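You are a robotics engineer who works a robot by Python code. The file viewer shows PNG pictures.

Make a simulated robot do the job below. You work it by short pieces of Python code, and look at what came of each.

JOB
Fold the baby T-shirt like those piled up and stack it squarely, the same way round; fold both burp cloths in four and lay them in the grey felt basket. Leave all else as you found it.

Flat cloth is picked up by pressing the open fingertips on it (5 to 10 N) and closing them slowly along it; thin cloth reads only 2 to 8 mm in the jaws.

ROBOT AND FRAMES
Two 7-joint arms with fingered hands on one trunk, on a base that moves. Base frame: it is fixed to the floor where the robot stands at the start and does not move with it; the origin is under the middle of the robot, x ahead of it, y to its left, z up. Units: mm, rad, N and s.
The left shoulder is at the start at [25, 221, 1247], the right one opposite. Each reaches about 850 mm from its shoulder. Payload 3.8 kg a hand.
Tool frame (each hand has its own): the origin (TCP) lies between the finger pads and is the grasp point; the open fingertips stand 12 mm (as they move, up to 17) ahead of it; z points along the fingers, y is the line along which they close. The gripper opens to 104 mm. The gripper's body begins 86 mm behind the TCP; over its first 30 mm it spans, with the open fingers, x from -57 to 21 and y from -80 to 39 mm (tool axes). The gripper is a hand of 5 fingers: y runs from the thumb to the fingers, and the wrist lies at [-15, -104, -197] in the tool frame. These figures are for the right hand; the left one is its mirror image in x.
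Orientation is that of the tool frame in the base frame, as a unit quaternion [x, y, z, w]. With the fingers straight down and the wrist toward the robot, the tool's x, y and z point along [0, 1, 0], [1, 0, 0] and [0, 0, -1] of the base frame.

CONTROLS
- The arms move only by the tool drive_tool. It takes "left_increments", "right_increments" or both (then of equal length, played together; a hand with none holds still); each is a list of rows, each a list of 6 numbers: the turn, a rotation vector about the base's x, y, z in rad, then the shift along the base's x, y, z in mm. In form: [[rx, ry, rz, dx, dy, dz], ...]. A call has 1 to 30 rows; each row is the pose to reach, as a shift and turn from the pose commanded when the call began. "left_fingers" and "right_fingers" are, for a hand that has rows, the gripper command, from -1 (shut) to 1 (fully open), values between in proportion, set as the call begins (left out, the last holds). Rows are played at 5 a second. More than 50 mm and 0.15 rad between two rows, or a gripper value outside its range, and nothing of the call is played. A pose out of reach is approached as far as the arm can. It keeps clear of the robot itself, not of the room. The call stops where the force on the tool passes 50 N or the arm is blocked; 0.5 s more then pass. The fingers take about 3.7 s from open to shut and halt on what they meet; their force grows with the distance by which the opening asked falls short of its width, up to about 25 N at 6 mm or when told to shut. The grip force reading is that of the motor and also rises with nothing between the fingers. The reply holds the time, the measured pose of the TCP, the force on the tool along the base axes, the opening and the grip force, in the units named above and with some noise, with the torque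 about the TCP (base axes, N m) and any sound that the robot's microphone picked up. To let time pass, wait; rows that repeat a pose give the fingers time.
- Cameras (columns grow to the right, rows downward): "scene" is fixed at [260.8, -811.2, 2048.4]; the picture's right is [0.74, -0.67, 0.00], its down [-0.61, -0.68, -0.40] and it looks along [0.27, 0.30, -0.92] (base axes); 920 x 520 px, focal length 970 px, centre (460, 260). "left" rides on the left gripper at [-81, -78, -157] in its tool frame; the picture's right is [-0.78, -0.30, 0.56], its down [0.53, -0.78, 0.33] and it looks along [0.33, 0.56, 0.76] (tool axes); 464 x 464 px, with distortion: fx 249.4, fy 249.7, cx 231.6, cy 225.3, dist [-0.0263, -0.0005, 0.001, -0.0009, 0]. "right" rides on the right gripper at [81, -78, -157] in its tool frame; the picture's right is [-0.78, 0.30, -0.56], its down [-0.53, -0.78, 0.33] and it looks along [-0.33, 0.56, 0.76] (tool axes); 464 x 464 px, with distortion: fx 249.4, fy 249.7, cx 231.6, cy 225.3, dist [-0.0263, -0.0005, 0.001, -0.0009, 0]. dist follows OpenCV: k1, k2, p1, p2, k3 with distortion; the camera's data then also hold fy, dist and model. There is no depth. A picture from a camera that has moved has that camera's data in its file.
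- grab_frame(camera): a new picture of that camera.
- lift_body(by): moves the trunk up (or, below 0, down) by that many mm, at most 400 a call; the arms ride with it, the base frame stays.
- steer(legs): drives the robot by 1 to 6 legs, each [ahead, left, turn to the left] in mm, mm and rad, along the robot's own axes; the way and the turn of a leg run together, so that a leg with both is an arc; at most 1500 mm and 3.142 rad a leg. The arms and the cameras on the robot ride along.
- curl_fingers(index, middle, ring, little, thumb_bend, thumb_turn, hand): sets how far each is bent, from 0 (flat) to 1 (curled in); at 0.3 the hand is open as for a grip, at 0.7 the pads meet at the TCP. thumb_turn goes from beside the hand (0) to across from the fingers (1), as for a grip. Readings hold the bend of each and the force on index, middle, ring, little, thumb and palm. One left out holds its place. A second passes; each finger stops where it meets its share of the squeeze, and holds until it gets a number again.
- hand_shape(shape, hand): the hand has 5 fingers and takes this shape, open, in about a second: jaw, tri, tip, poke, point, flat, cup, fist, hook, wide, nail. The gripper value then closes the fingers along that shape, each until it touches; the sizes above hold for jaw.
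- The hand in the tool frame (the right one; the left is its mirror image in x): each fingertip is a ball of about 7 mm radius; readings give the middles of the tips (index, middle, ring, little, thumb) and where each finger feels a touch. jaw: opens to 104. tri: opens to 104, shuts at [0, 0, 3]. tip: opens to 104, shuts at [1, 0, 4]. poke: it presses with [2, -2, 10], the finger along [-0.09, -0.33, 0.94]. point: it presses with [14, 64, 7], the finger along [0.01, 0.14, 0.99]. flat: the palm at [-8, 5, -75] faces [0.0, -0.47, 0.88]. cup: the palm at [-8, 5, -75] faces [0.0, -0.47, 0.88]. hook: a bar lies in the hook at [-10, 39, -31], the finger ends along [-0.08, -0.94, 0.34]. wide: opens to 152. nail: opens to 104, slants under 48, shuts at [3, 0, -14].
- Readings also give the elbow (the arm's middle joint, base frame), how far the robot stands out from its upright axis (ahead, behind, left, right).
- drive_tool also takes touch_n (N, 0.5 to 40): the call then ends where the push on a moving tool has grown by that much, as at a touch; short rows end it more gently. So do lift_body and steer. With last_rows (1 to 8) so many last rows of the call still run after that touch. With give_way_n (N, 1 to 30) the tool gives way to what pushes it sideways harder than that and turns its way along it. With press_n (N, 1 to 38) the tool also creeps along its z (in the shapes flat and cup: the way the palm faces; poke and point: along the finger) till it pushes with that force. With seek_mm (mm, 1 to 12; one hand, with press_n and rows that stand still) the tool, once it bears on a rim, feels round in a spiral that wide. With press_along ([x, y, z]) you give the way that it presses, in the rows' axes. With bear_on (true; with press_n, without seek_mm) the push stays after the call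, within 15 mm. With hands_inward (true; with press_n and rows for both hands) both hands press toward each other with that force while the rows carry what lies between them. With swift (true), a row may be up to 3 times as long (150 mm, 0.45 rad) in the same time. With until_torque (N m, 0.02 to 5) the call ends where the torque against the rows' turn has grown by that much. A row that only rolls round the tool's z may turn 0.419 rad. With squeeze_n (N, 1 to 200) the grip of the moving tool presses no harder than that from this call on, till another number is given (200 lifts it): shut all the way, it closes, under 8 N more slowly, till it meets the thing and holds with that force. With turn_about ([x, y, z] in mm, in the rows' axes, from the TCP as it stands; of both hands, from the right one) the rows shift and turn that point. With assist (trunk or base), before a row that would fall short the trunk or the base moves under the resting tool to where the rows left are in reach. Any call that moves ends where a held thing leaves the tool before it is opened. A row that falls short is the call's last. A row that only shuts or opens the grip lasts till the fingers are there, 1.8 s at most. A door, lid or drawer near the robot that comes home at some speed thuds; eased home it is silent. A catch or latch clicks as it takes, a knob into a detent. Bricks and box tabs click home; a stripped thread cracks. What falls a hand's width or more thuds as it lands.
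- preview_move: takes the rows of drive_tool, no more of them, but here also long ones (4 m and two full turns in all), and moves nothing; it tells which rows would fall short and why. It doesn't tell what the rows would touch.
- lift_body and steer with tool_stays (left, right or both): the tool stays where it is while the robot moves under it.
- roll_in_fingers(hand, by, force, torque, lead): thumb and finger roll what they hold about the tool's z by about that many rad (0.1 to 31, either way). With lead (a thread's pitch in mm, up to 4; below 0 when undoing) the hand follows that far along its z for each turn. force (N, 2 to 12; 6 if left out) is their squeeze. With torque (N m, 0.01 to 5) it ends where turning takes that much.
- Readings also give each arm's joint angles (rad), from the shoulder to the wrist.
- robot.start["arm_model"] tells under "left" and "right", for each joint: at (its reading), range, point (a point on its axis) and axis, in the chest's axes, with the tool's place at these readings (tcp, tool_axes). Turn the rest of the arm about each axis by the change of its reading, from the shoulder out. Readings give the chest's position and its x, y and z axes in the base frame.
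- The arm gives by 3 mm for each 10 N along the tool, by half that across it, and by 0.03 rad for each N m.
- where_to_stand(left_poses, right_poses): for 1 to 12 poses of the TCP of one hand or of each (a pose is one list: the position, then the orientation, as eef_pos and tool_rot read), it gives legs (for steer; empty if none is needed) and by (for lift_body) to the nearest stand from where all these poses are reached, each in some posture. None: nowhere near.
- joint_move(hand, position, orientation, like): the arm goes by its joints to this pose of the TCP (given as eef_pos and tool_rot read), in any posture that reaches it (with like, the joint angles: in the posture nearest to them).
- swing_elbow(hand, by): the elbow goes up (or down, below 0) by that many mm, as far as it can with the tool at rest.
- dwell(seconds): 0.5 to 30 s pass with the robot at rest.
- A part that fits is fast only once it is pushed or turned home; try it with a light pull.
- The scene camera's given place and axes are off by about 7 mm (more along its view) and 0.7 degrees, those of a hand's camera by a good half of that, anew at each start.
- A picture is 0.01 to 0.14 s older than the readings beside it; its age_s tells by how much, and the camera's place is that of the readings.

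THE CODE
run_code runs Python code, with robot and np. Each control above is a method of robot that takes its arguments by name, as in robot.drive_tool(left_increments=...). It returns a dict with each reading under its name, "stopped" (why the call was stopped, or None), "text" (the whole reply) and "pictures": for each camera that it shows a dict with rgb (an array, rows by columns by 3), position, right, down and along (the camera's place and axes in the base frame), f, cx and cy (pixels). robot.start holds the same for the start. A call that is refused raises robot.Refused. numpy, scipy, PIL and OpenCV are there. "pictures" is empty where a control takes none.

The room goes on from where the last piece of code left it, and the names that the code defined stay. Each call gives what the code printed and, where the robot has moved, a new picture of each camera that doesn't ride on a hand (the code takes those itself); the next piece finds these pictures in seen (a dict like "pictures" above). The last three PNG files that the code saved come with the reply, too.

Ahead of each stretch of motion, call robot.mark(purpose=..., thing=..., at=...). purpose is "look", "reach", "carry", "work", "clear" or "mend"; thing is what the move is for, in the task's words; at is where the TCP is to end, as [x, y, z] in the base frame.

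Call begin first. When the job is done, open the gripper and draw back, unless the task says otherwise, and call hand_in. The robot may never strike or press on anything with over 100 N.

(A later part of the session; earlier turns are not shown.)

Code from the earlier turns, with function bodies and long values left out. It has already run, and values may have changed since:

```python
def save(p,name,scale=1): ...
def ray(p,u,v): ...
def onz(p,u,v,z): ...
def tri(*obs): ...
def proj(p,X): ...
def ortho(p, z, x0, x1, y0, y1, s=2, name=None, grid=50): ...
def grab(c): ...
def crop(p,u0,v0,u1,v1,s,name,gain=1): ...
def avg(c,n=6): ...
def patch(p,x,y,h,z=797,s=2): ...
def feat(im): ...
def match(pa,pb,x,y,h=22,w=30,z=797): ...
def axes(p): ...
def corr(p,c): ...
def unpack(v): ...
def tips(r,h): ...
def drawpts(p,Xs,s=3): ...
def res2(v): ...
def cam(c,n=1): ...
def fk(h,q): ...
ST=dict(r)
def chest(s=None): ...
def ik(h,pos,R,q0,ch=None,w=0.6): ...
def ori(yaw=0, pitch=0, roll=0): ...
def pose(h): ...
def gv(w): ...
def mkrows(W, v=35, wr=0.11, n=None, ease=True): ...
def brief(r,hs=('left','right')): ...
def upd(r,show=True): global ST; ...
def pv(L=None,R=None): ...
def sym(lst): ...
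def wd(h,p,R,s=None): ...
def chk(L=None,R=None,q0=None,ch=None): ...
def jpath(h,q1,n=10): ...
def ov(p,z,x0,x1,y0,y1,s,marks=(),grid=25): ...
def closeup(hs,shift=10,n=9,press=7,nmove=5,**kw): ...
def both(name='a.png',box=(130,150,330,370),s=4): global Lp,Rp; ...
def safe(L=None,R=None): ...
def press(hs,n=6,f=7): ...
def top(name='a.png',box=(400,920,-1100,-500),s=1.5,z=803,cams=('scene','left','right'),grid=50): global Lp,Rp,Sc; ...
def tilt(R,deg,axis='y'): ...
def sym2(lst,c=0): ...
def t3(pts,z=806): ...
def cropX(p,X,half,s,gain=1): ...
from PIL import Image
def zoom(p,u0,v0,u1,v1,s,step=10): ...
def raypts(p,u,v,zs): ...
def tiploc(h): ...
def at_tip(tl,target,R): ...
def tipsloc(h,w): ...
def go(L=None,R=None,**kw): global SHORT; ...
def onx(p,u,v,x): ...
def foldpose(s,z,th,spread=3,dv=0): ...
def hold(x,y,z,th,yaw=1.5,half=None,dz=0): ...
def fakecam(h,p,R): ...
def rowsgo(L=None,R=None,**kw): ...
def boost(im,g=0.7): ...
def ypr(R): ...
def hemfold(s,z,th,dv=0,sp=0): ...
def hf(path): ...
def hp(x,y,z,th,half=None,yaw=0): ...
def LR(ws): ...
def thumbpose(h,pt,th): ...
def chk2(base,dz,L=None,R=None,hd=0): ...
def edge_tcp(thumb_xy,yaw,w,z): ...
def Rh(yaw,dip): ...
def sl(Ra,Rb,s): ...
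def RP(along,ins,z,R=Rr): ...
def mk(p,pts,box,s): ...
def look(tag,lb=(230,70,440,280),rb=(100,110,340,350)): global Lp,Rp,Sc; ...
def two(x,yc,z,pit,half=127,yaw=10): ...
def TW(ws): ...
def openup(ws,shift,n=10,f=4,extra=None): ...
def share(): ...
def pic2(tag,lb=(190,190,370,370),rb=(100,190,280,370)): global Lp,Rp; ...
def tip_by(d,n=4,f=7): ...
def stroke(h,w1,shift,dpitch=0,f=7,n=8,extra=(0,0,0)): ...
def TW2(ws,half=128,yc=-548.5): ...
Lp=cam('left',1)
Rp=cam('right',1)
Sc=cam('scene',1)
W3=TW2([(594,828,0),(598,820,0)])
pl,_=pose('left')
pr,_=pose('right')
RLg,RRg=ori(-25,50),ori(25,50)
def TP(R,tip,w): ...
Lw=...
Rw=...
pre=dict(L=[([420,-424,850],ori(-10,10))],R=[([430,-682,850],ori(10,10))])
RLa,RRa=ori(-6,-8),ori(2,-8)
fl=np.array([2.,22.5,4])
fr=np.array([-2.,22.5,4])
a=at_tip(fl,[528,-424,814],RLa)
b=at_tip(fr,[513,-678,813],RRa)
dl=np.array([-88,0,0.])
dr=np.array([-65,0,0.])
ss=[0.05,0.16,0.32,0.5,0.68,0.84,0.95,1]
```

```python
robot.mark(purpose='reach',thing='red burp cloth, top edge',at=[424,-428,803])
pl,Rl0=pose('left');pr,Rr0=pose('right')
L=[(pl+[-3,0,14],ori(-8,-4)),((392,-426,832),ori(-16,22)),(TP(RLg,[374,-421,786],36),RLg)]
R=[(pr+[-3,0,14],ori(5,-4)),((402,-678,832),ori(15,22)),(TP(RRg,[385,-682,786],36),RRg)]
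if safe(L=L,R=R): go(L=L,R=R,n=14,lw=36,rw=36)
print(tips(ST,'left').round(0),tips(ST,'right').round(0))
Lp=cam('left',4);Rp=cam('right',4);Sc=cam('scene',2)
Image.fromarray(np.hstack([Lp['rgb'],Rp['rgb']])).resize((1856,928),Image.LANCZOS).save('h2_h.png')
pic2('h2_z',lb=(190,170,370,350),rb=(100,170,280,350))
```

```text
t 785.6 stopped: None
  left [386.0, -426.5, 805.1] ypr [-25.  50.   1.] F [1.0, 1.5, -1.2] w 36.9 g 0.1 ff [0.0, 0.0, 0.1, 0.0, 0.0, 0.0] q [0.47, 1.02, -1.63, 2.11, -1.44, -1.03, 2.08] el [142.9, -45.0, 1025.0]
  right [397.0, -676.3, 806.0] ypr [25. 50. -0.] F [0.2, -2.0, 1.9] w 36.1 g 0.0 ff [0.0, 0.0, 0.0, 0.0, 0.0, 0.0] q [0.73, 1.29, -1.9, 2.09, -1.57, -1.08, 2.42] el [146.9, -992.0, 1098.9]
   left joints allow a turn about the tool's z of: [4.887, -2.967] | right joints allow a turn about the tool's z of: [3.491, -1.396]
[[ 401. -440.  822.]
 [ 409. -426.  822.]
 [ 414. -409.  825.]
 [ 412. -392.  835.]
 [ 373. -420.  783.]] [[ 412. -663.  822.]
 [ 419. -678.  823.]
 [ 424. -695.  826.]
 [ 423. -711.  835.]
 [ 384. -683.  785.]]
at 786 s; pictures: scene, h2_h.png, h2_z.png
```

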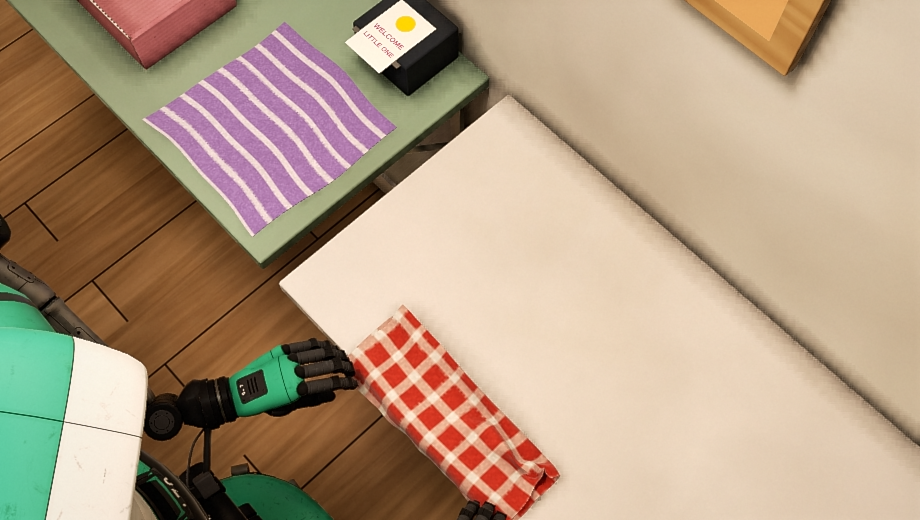

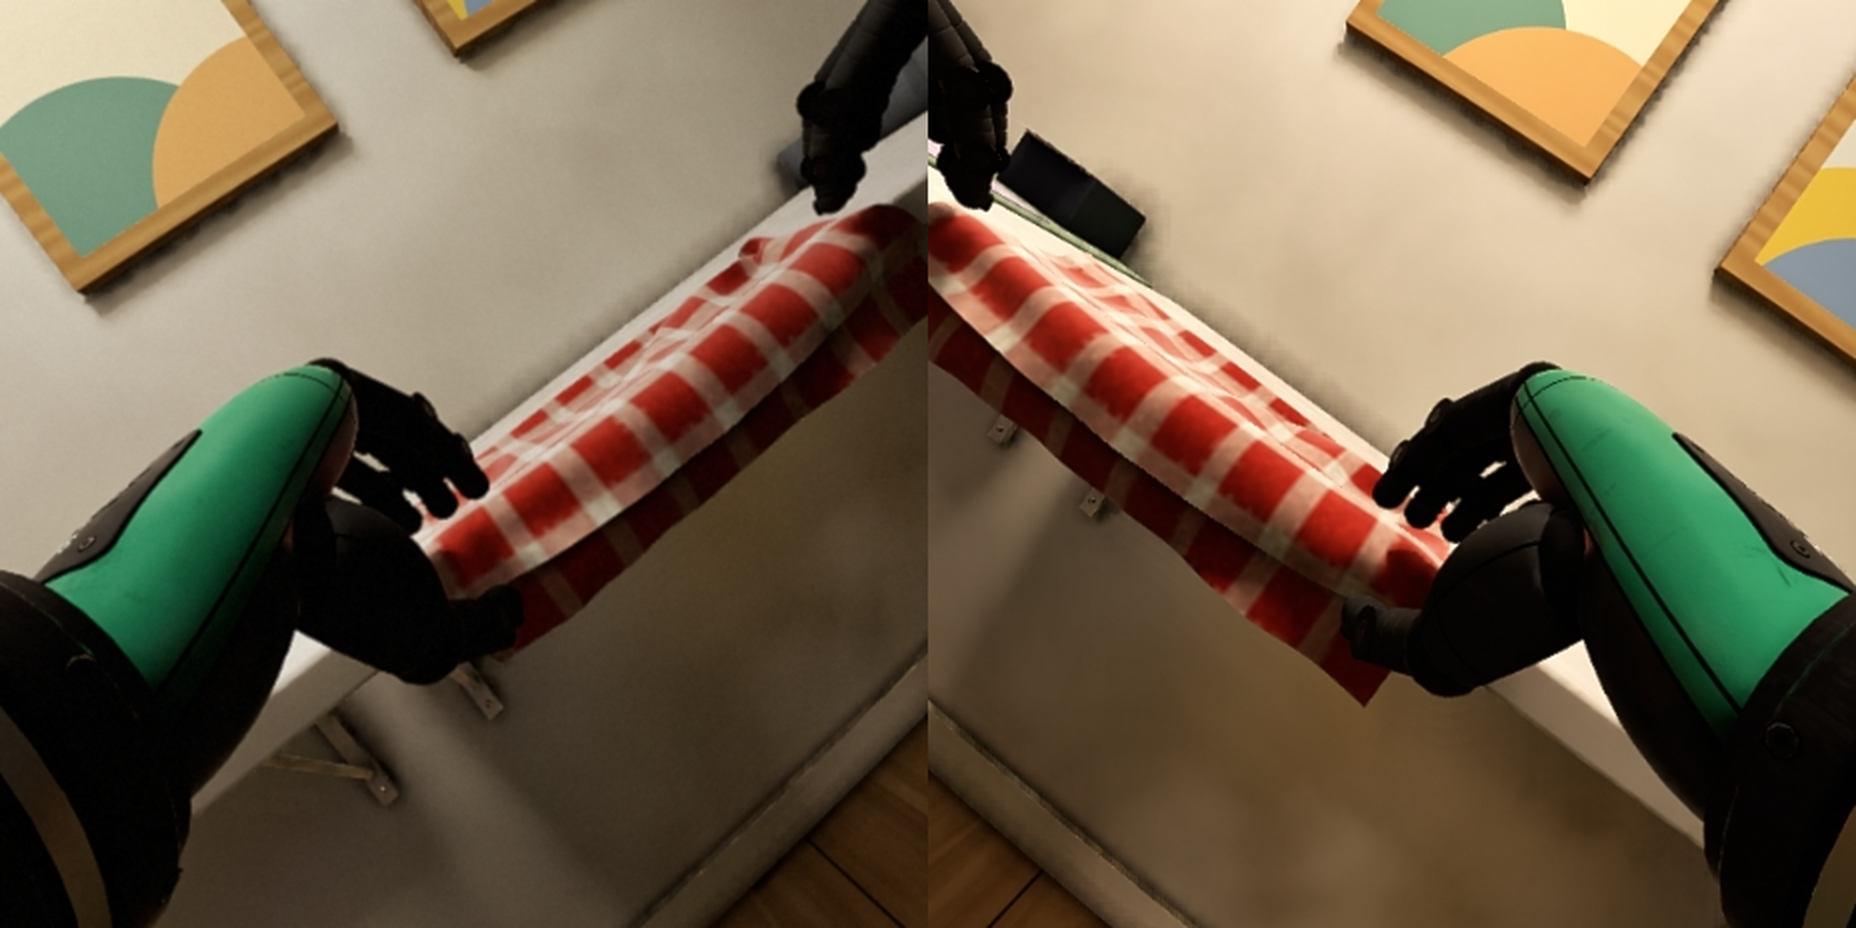

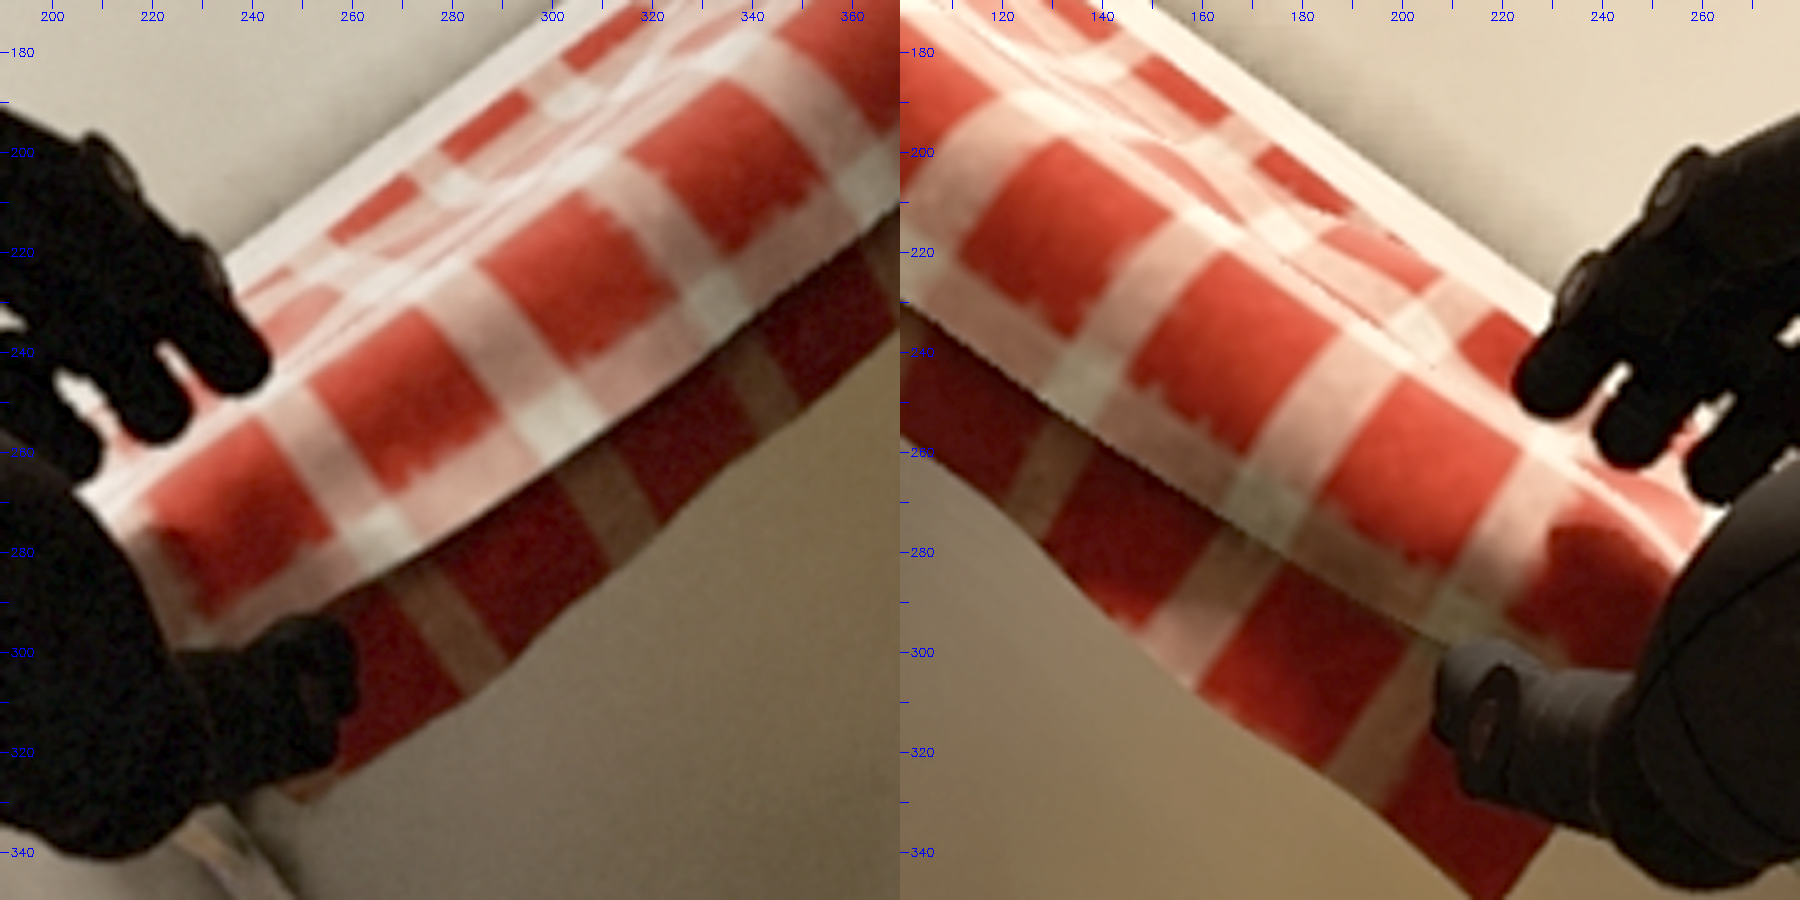

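```python
g=lambda im:(255*(im/255.)**0.5).astype(np.uint8)
Image.fromarray(g(zoom(Lp,230,80,464,340,4))).save('h3_l.png')
Image.fromarray(g(zoom(Rp,0,90,250,360,4))).save('h3_r.png')
```

```text
at 786 s; pictures: h3_l.png, h3_r.png
```

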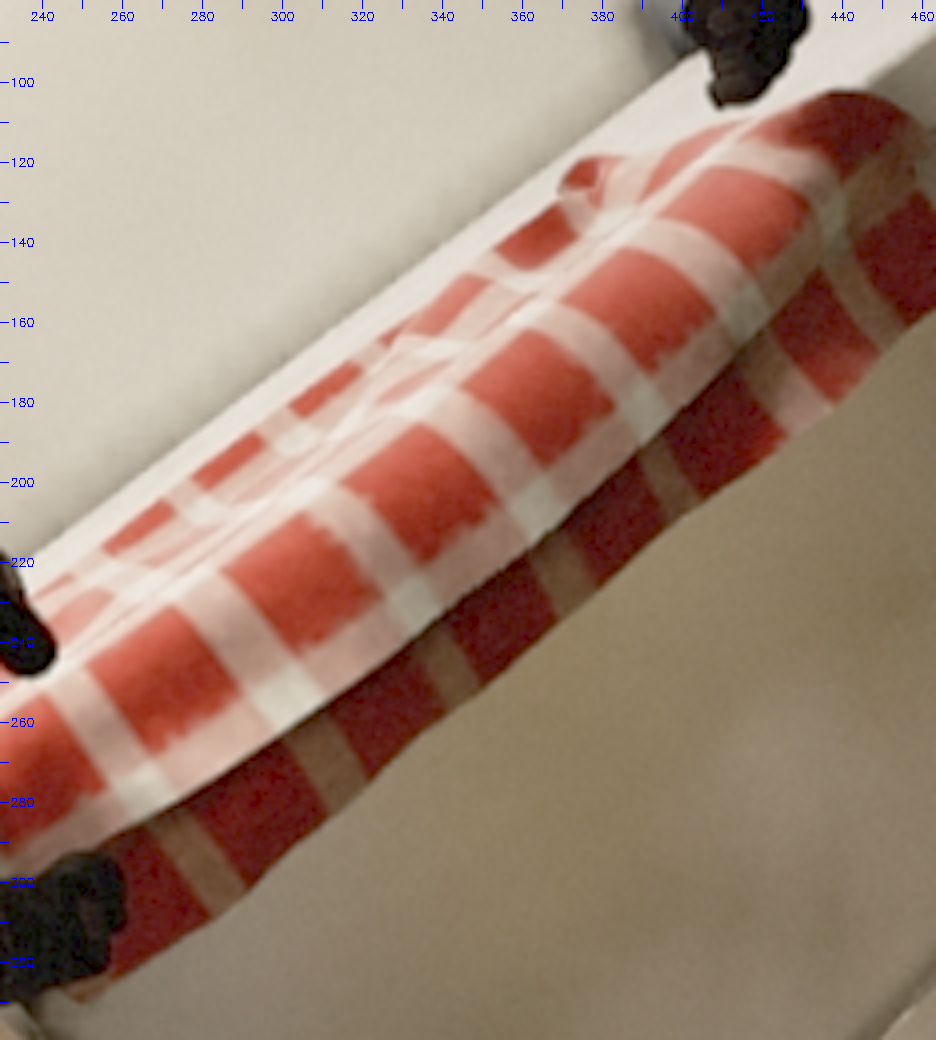

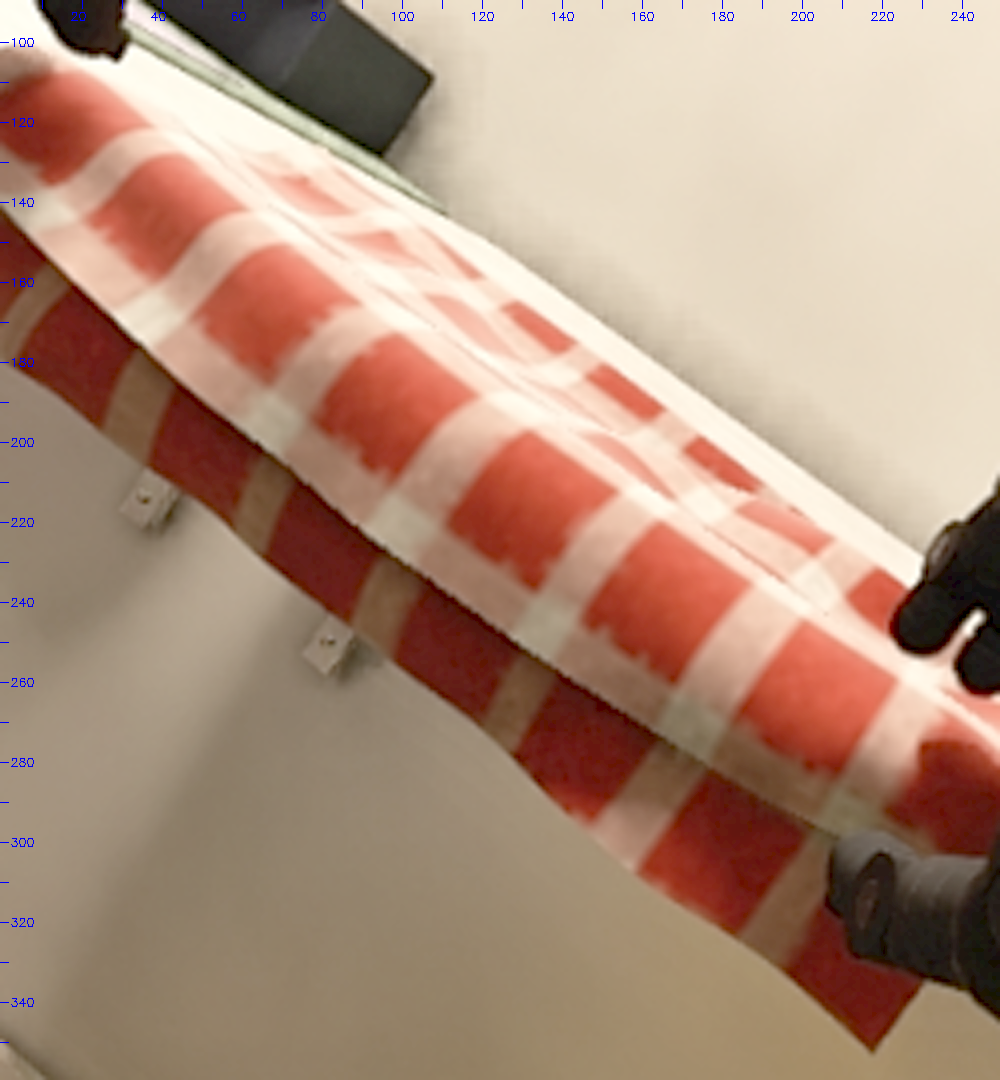

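```python
Lt=[(268,283),(305,260),(336,235),(366,213),(394,189),(419,164),(438,142)];Rt=[(6,148),(38,176),(67,202),(98,229),(132,254),(170,277),(208,298)]
Lb=[(287,306),(317,278),(346,254),(375,230),(401,207),(432,185),(453,164)];Rb=[(1,177),(31,202),(62,225),(93,250),(124,274),(153,302),(190,328)]
for a,b,c,d in zip(Lt,Rt,Lb,Rb): print('top',tri((Lp,*a),(Rp,*b)),'bottom',tri((Lp,*c),(Rp,*d)))
print(proj(Lp,tips(ST,'right')[0]),proj(Rp,tips(ST,'left')[0]))
```

```text
top (array([ 413. , -441.3,  771.4]), [1.8, 1.8]) bottom (array([ 421.9, -443.3,  741. ]), [0.7, 0.7])
top (array([ 417. , -481.3,  766.7]), [0.5, 0.5]) bottom (array([ 425.4, -482.9,  740.6]), [2.1, 2.1])
top (array([ 418.1, -519.7,  765.3]), [1.5, 1.5]) bottom (array([ 428. , -521.2,  740.4]), [1.4, 1.4])
top (array([ 420.3, -558. ,  762.8]), [1.5, 1.5]) bottom (array([ 428.9, -560.8,  740.1]), [1.4, 1.4])
top (array([ 421.3, -597. ,  763.6]), [1.3, 1.3]) bottom (array([ 429.3, -598.8,  740.9]), [1.6, 1.6])
top (array([ 423.2, -636.6,  767.3]), [0.8, 0.8]) bottom (array([ 423.8, -637.2,  740.4]), [1.6, 1.6])
top (array([ 428.4, -674.4,  771.1]), [0.5, 0.5]) bottom (array([ 429.3, -677.2,  740.4]), [1.8, 1.8])
(array(418.1323), array(99.0544)) (array(22.9703), array(93.7669))
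at 786 s; pictures: none, as the robot has not moved
```

```python
FL,FR=424.,431.
go(L=[(TP(RLg,[FL-30,-421,780],42),RLg),(TP(RLg,[FL-24,-421,772],42),RLg)],R=[(TP(RRg,[FR-30,-684,779],42),RRg),(TP(RRg,[FR-24,-684,770],42),RRg)],n=5,lw=42,rw=42)
ss=[0,0,0,0.2,0.5,0.8,1,1]
upd(robot.drive_tool(left_increments=[[0,0,0,14*s,0,0] for s in ss],right_increments=[[0,0,0,15*s,0,0] for s in ss],press_n=4,press_along=[0,0,-1]))
print(tips(ST,'left').round(0),tips(ST,'right').round(0))
Lp=cam('left',4);Rp=cam('right',4)
Image.fromarray(g(zoom(Lp,200,100,464,340,4))).save('h4_l.png')
Image.fromarray(g(zoom(Rp,0,100,264,340,4))).save('h4_r.png')
```

```text
t 787.1 stopped: None
  left [415.0, -427.8, 795.6] ypr [-25.  50.  -0.] F [0.8, 1.6, -1.2] w 41.6 g 0.1 ff [0.1, 0.0, 0.0, 0.0, 0.0, 0.0] q [0.5, 0.97, -1.6, 2.02, -1.42, -0.98, 2.13] el [153.9, -52.0, 1019.0]
  right [422.0, -676.8, 793.9] ypr [25. 50.  0.] F [0.1, -2.0, 2.0] w 41.1 g 0.1 ff [0.1, 0.0, 0.0, 0.0, 0.0, 0.1] q [0.78, 1.24, -1.91, 2.01, -1.54, -1.05, 2.48] el [161.0, -985.9, 1092.0]
   left joints allow a turn about the tool's z of: [4.887, -2.967] | right joints allow a turn about the tool's z of: [3.491, -1.396]
t 789.2 stopped: None
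  left [427.7, -427.5, 790.1] ypr [-25.  50.  -0.] F [-0.3, 1.3, 4.6] w 42.9 g 0.0 ff [0.1, 0.0, 0.0, 0.1, 0.0, 0.1] q [0.51, 0.95, -1.58, 1.98, -1.43, -0.96, 2.16] el [158.0, -57.0, 1015.0]
  right [436.3, -677.0, 789.8] ypr [25. 50.  0.] F [0.0, -1.8, 2.6] w 41.3 g 0.0 ff [0.0, 0.1, 0.0, 0.0, 0.0, 0.1] q [0.8, 1.21, -1.89, 1.97, -1.53, -1.03, 2.49] el [166.8, -983.2, 1088.1]
   left joints allow a turn about the tool's z of: [4.887, -2.967] | right joints allow a turn about the tool's z of: [3.491, -1.571]
[[ 444. -441.  810.]
 [ 451. -427.  810.]
 [ 457. -410.  811.]
 [ 455. -393.  821.]
 [ 413. -421.  766.]] [[ 453. -663.  809.]
 [ 460. -677.  809.]
 [ 465. -695.  811.]
 [ 463. -711.  821.]
 [ 422. -684.  766.]]
at 789 s; pictures: scene, h4_l.png, h4_r.png
```

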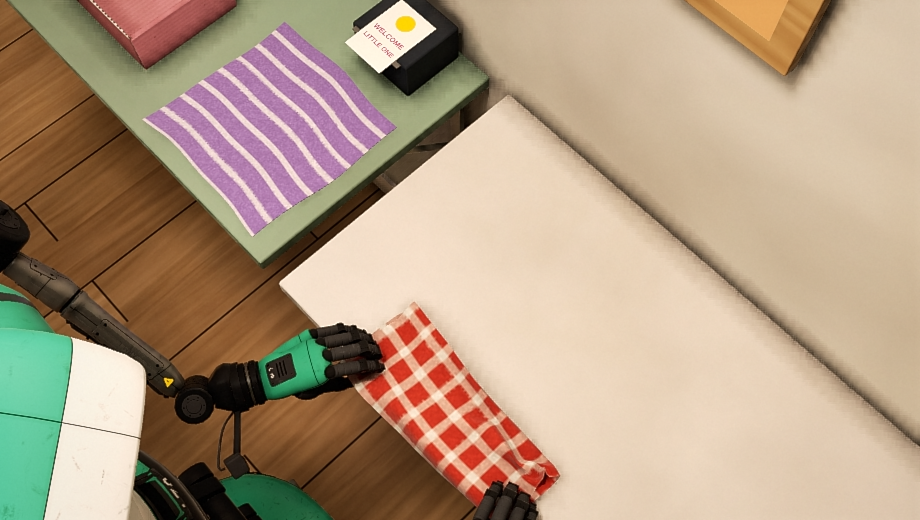

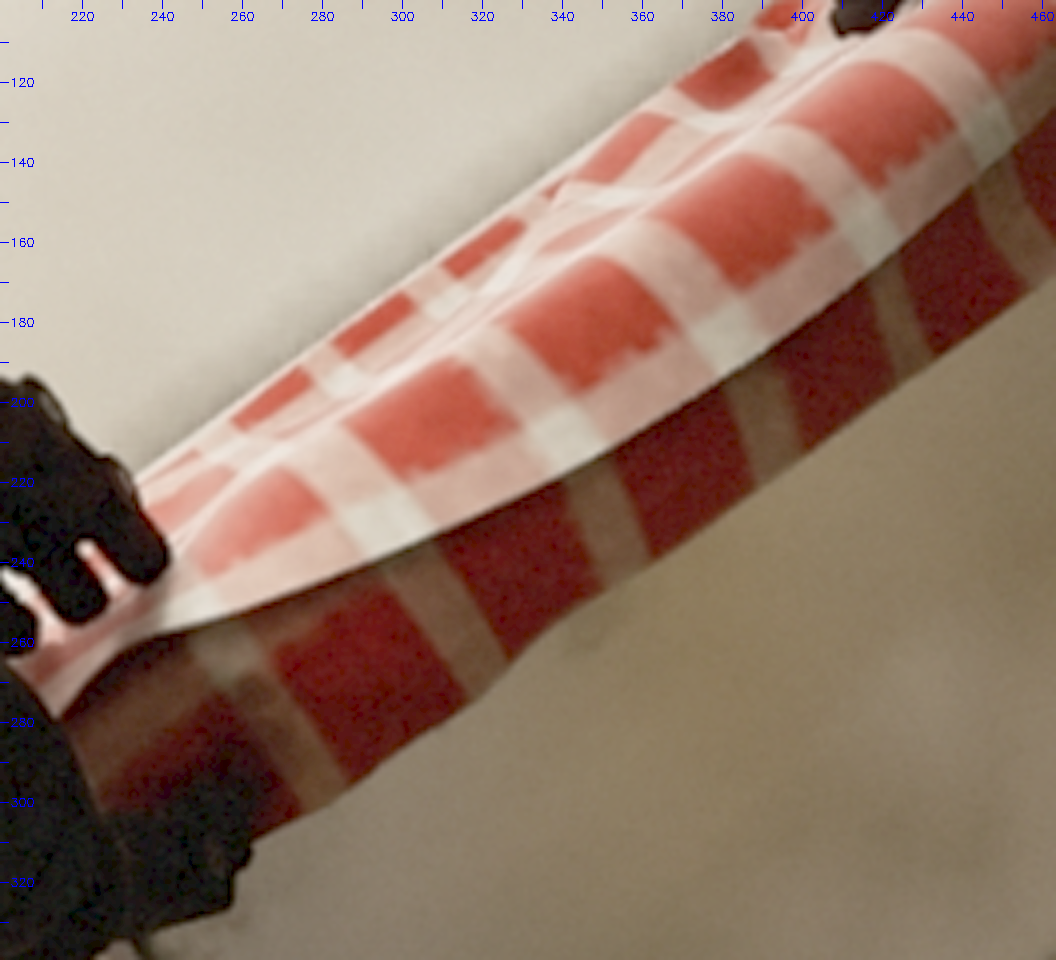

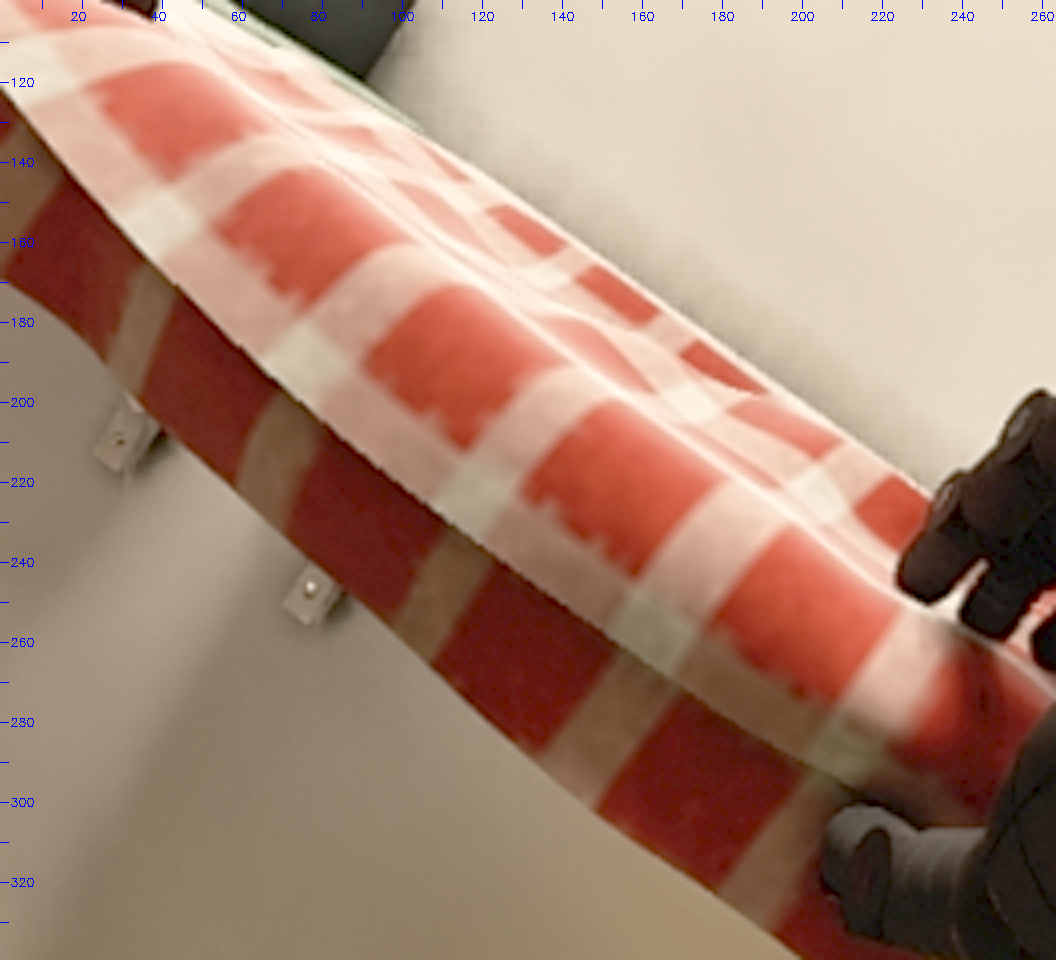

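```python
pr,_=pose('right')
go(R=[(pr+[-15,0,0],None)],n=3)
ss=[0,0,0,0.2,0.5,0.8,1,1]
upd(robot.drive_tool(right_increments=[[0,0,0,16*s,0,0] for s in ss],press_n=7,press_along=[0,0,-1]))
print(tips(ST,'left').round(0),tips(ST,'right').round(0))
Lp=cam('left',4);Rp=cam('right',4)
Image.fromarray(g(zoom(Lp,200,80,464,340,4))).save('h5_l.png')
Image.fromarray(g(zoom(Rp,0,80,264,340,4))).save('h5_r.png')
```

```text
t 791.2 stopped: None
  left [428.6, -427.8, 790.3] ypr [-25.  50.  -0.] F [0.4, 1.1, 5.5] w 42.4 g 0.1 ff [0.0, 0.0, 0.0, 0.0, 0.0, 0.2] q [0.51, 0.95, -1.58, 1.98, -1.43, -0.96, 2.16] el [158.0, -57.0, 1015.0]
  right [422.4, -676.8, 789.8] ypr [25. 50.  0.] F [0.1, -2.1, 2.5] w 42.9 g 0.0 ff [0.0, 0.0, 0.1, 0.1, 0.1, 0.0] q [0.77, 1.22, -1.9, 1.99, -1.55, -1.05, 2.48] el [162.1, -985.0, 1088.9]
   right joints allow a turn about the tool's z of: [3.491, -1.396]
t 793.4 stopped: None
  left [428.4, -427.6, 790.5] ypr [-25.  50.  -0.] F [1.3, 1.8, 5.3] w 42.1 g 0.1 ff [0.0, 0.0, 0.0, 0.1, 0.0, 0.1] q [0.51, 0.95, -1.58, 1.97, -1.43, -0.96, 2.16] el [158.0, -57.0, 1015.0]
  right [438.2, -676.6, 788.4] ypr [25. 50.  0.] F [-1.2, -1.7, 6.5] w 43.2 g 0.0 ff [0.0, 0.1, 0.0, 0.0, 0.0, 0.0] q [0.78, 1.2, -1.88, 1.95, -1.54, -1.03, 2.5] el [168.1, -980.9, 1085.0]
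   right joints allow a turn about the tool's z of: [3.491, -1.571]
[[ 444. -443.  810.]
 [ 452. -426.  809.]
 [ 458. -410.  812.]
 [ 456. -393.  822.]
 [ 414. -421.  766.]] [[ 455. -662.  807.]
 [ 462. -677.  809.]
 [ 467. -694.  810.]
 [ 465. -711.  819.]
 [ 424. -684.  764.]]
at 794 s; pictures: scene, h5_l.png, h5_r.png
```

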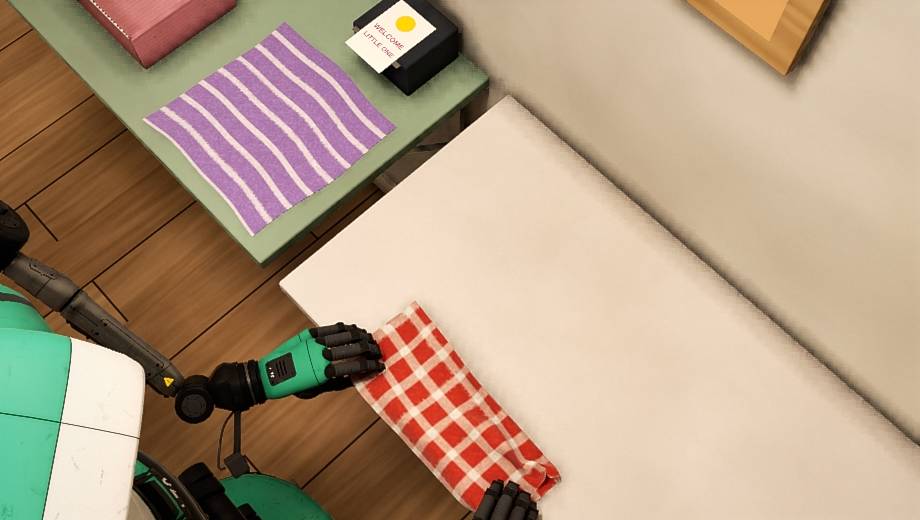

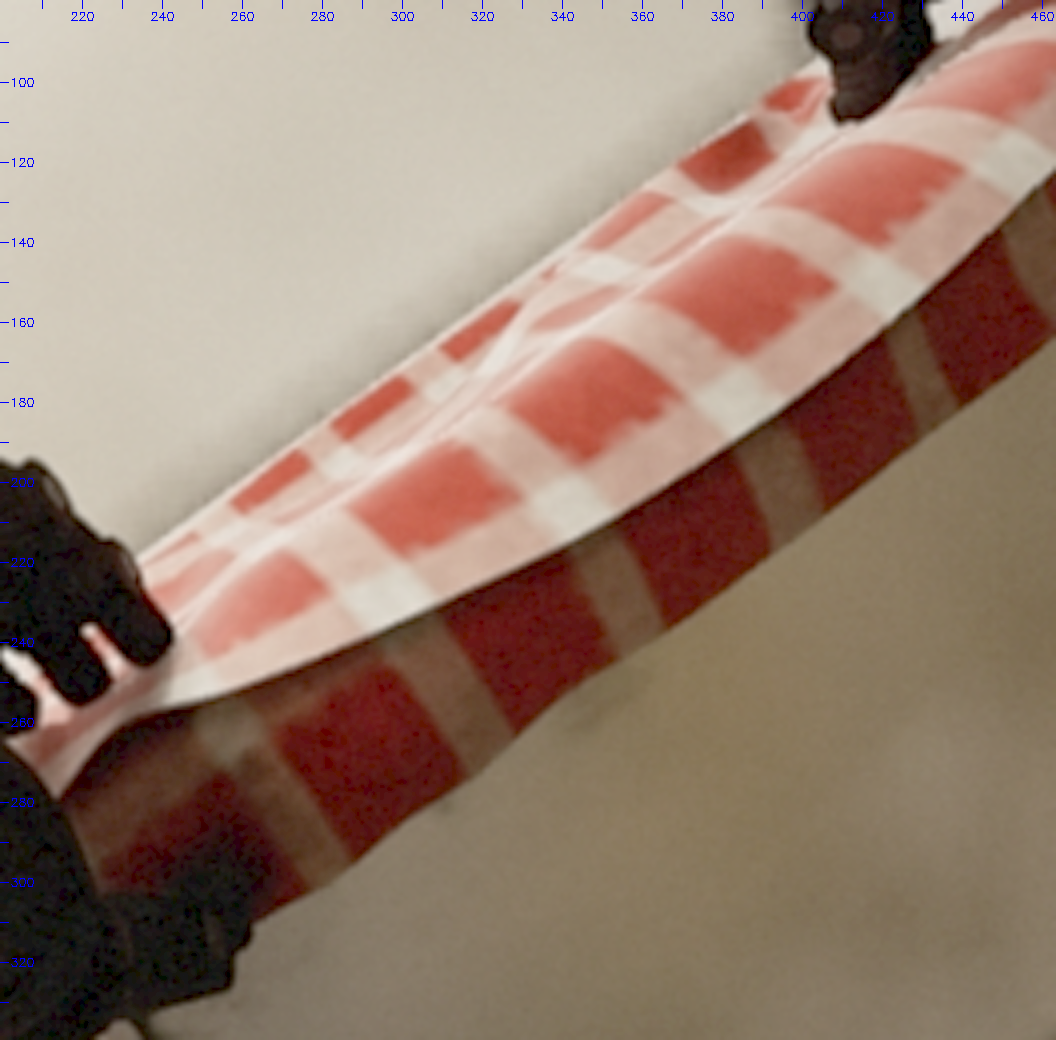

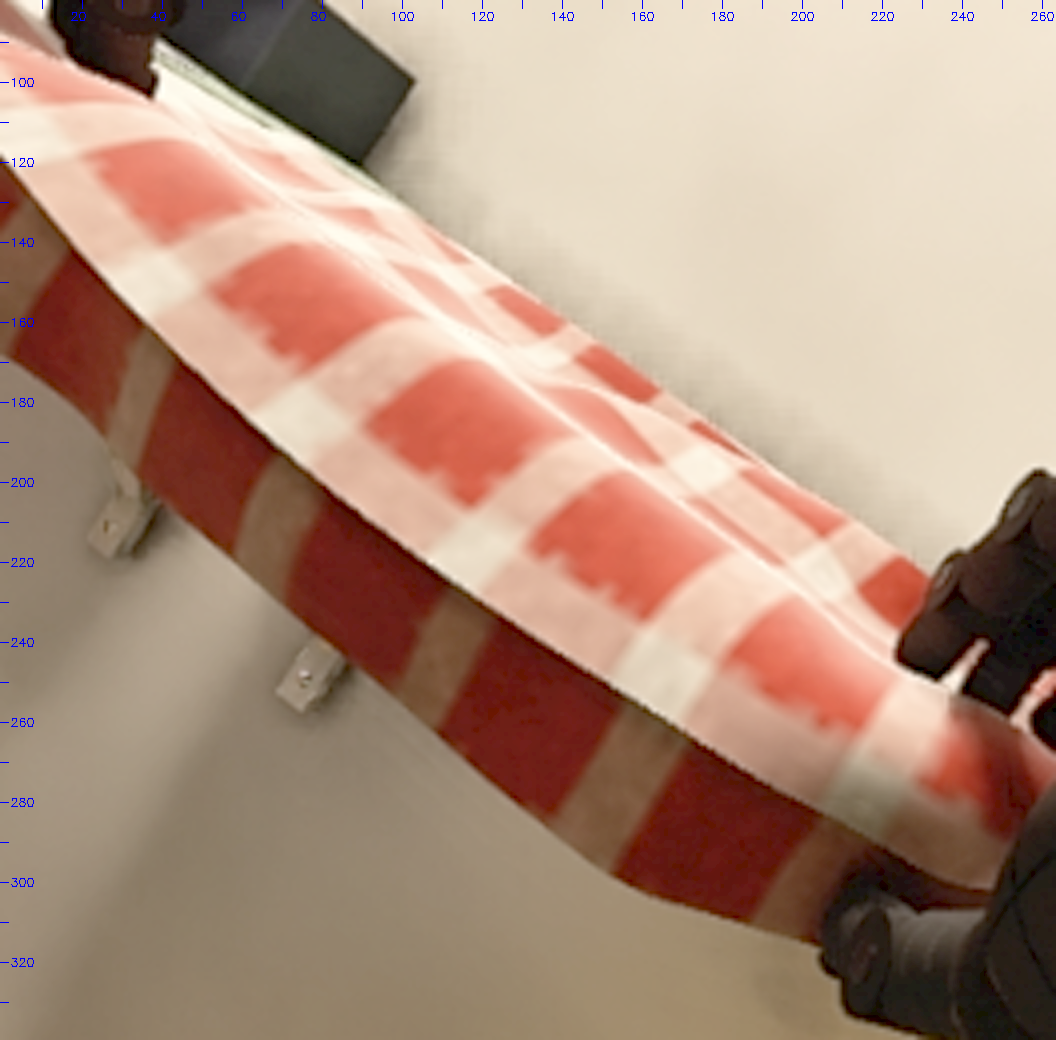

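```python
for a,b in [((301,234),(3,122)),((346,212),(36,160)),((387,188),(73,194)),((425,158),(114,227)),((456,126),(160,258))]: print(tri((Lp,*a),(Rp,*b)))
def ony(p,u,v,y):
    o,d=ray(p,u,v);return (o+d*(y-o[1])/d[1]).round(1)
print('right [7]',ony(Rp,211,286,-674),'right thumb line',ony(Rp,235,299,-690))
print('left [1]',ony(Lp,248,255,-441),'left thumb line',ony(Lp,226,264,-421))
print(ST['right_ft_force'],ST['right_finger forces'])
```

```text
(array([ 408.5, -478. ,  786.6]), [1.7, 1.7])
(array([ 411.2, -515.9,  778.7]), [1.7, 1.7])
(array([ 412.6, -554.2,  774.4]), [0.9, 0.9])
(array([ 411.6, -594.1,  774.6]), [1.2, 1.2])
(array([ 411.4, -633.1,  778.3]), [2.3, 2.3])
right [7] [ 314.5 -674.   811.3] right thumb line [ 426.6 -690.   780.1]
left [1] [ 432.7 -441.   794.2] left thumb line [ 536.8 -421.   780.6]
[-1.2, -1.7, 6.5] [0.0, 0.1, 0.0, 0.0, 0.0, 0.0]
at 794 s; pictures: none, as the robot has not moved
```

```python
L=[(TP(RLg,[415,-421,780],42),RLg),(TP(RLg,[415,-421,796],42),RLg),(TP(RLg,[415,-421,808],42),RLg)]
R=[(TP(RRg,[422,-684,778],42),RRg),(TP(RRg,[419,-684,794],42),RRg),(TP(RRg,[419,-684,808],42),RRg)]
go(L=L,R=R,n=7)
print(tips(ST,'left').round(0)[[0,1,4]],tips(ST,'right').round(0)[[0,1,4]])
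pic2('h6_z',lb=(190,220,340,370),rb=(130,220,280,370))
Image.fromarray(np.hstack([Lp['rgb'],Rp['rgb']])).resize((1856,928),Image.LANCZOS).save('h6_h.png')
```

```text
t 795.6 stopped: None
  left [429.4, -427.5, 828.3] ypr [-25.  50.  -0.] F [0.7, 1.5, -1.3] w 41.9 g 0.0 ff [0.1, 0.0, 0.0, 0.0, 0.0, 0.0] q [0.52, 1.02, -1.54, 2.12, -1.31, -0.94, 2.04] el [155.1, -43.8, 1031.2]
  right [433.7, -677.4, 829.2] ypr [25. 50.  0.] F [0.2, -2.2, 1.3] w 42.6 g 0.0 ff [0.1, 0.0, 0.0, 0.1, 0.0, 0.0] q [0.81, 1.32, -1.85, 2.12, -1.49, -0.97, 2.43] el [150.2, -994.9, 1112.1]
   left joints allow a turn about the tool's z of: [5.061, -2.967] | right joints allow a turn about the tool's z of: [3.491, -1.222]
[[ 446. -442.  847.]
 [ 454. -426.  847.]
 [ 415. -420.  804.]] [[ 451. -663.  848.]
 [ 457. -679.  848.]
 [ 419. -684.  805.]]
at 796 s; pictures: scene, h6_z.png, h6_h.png
```

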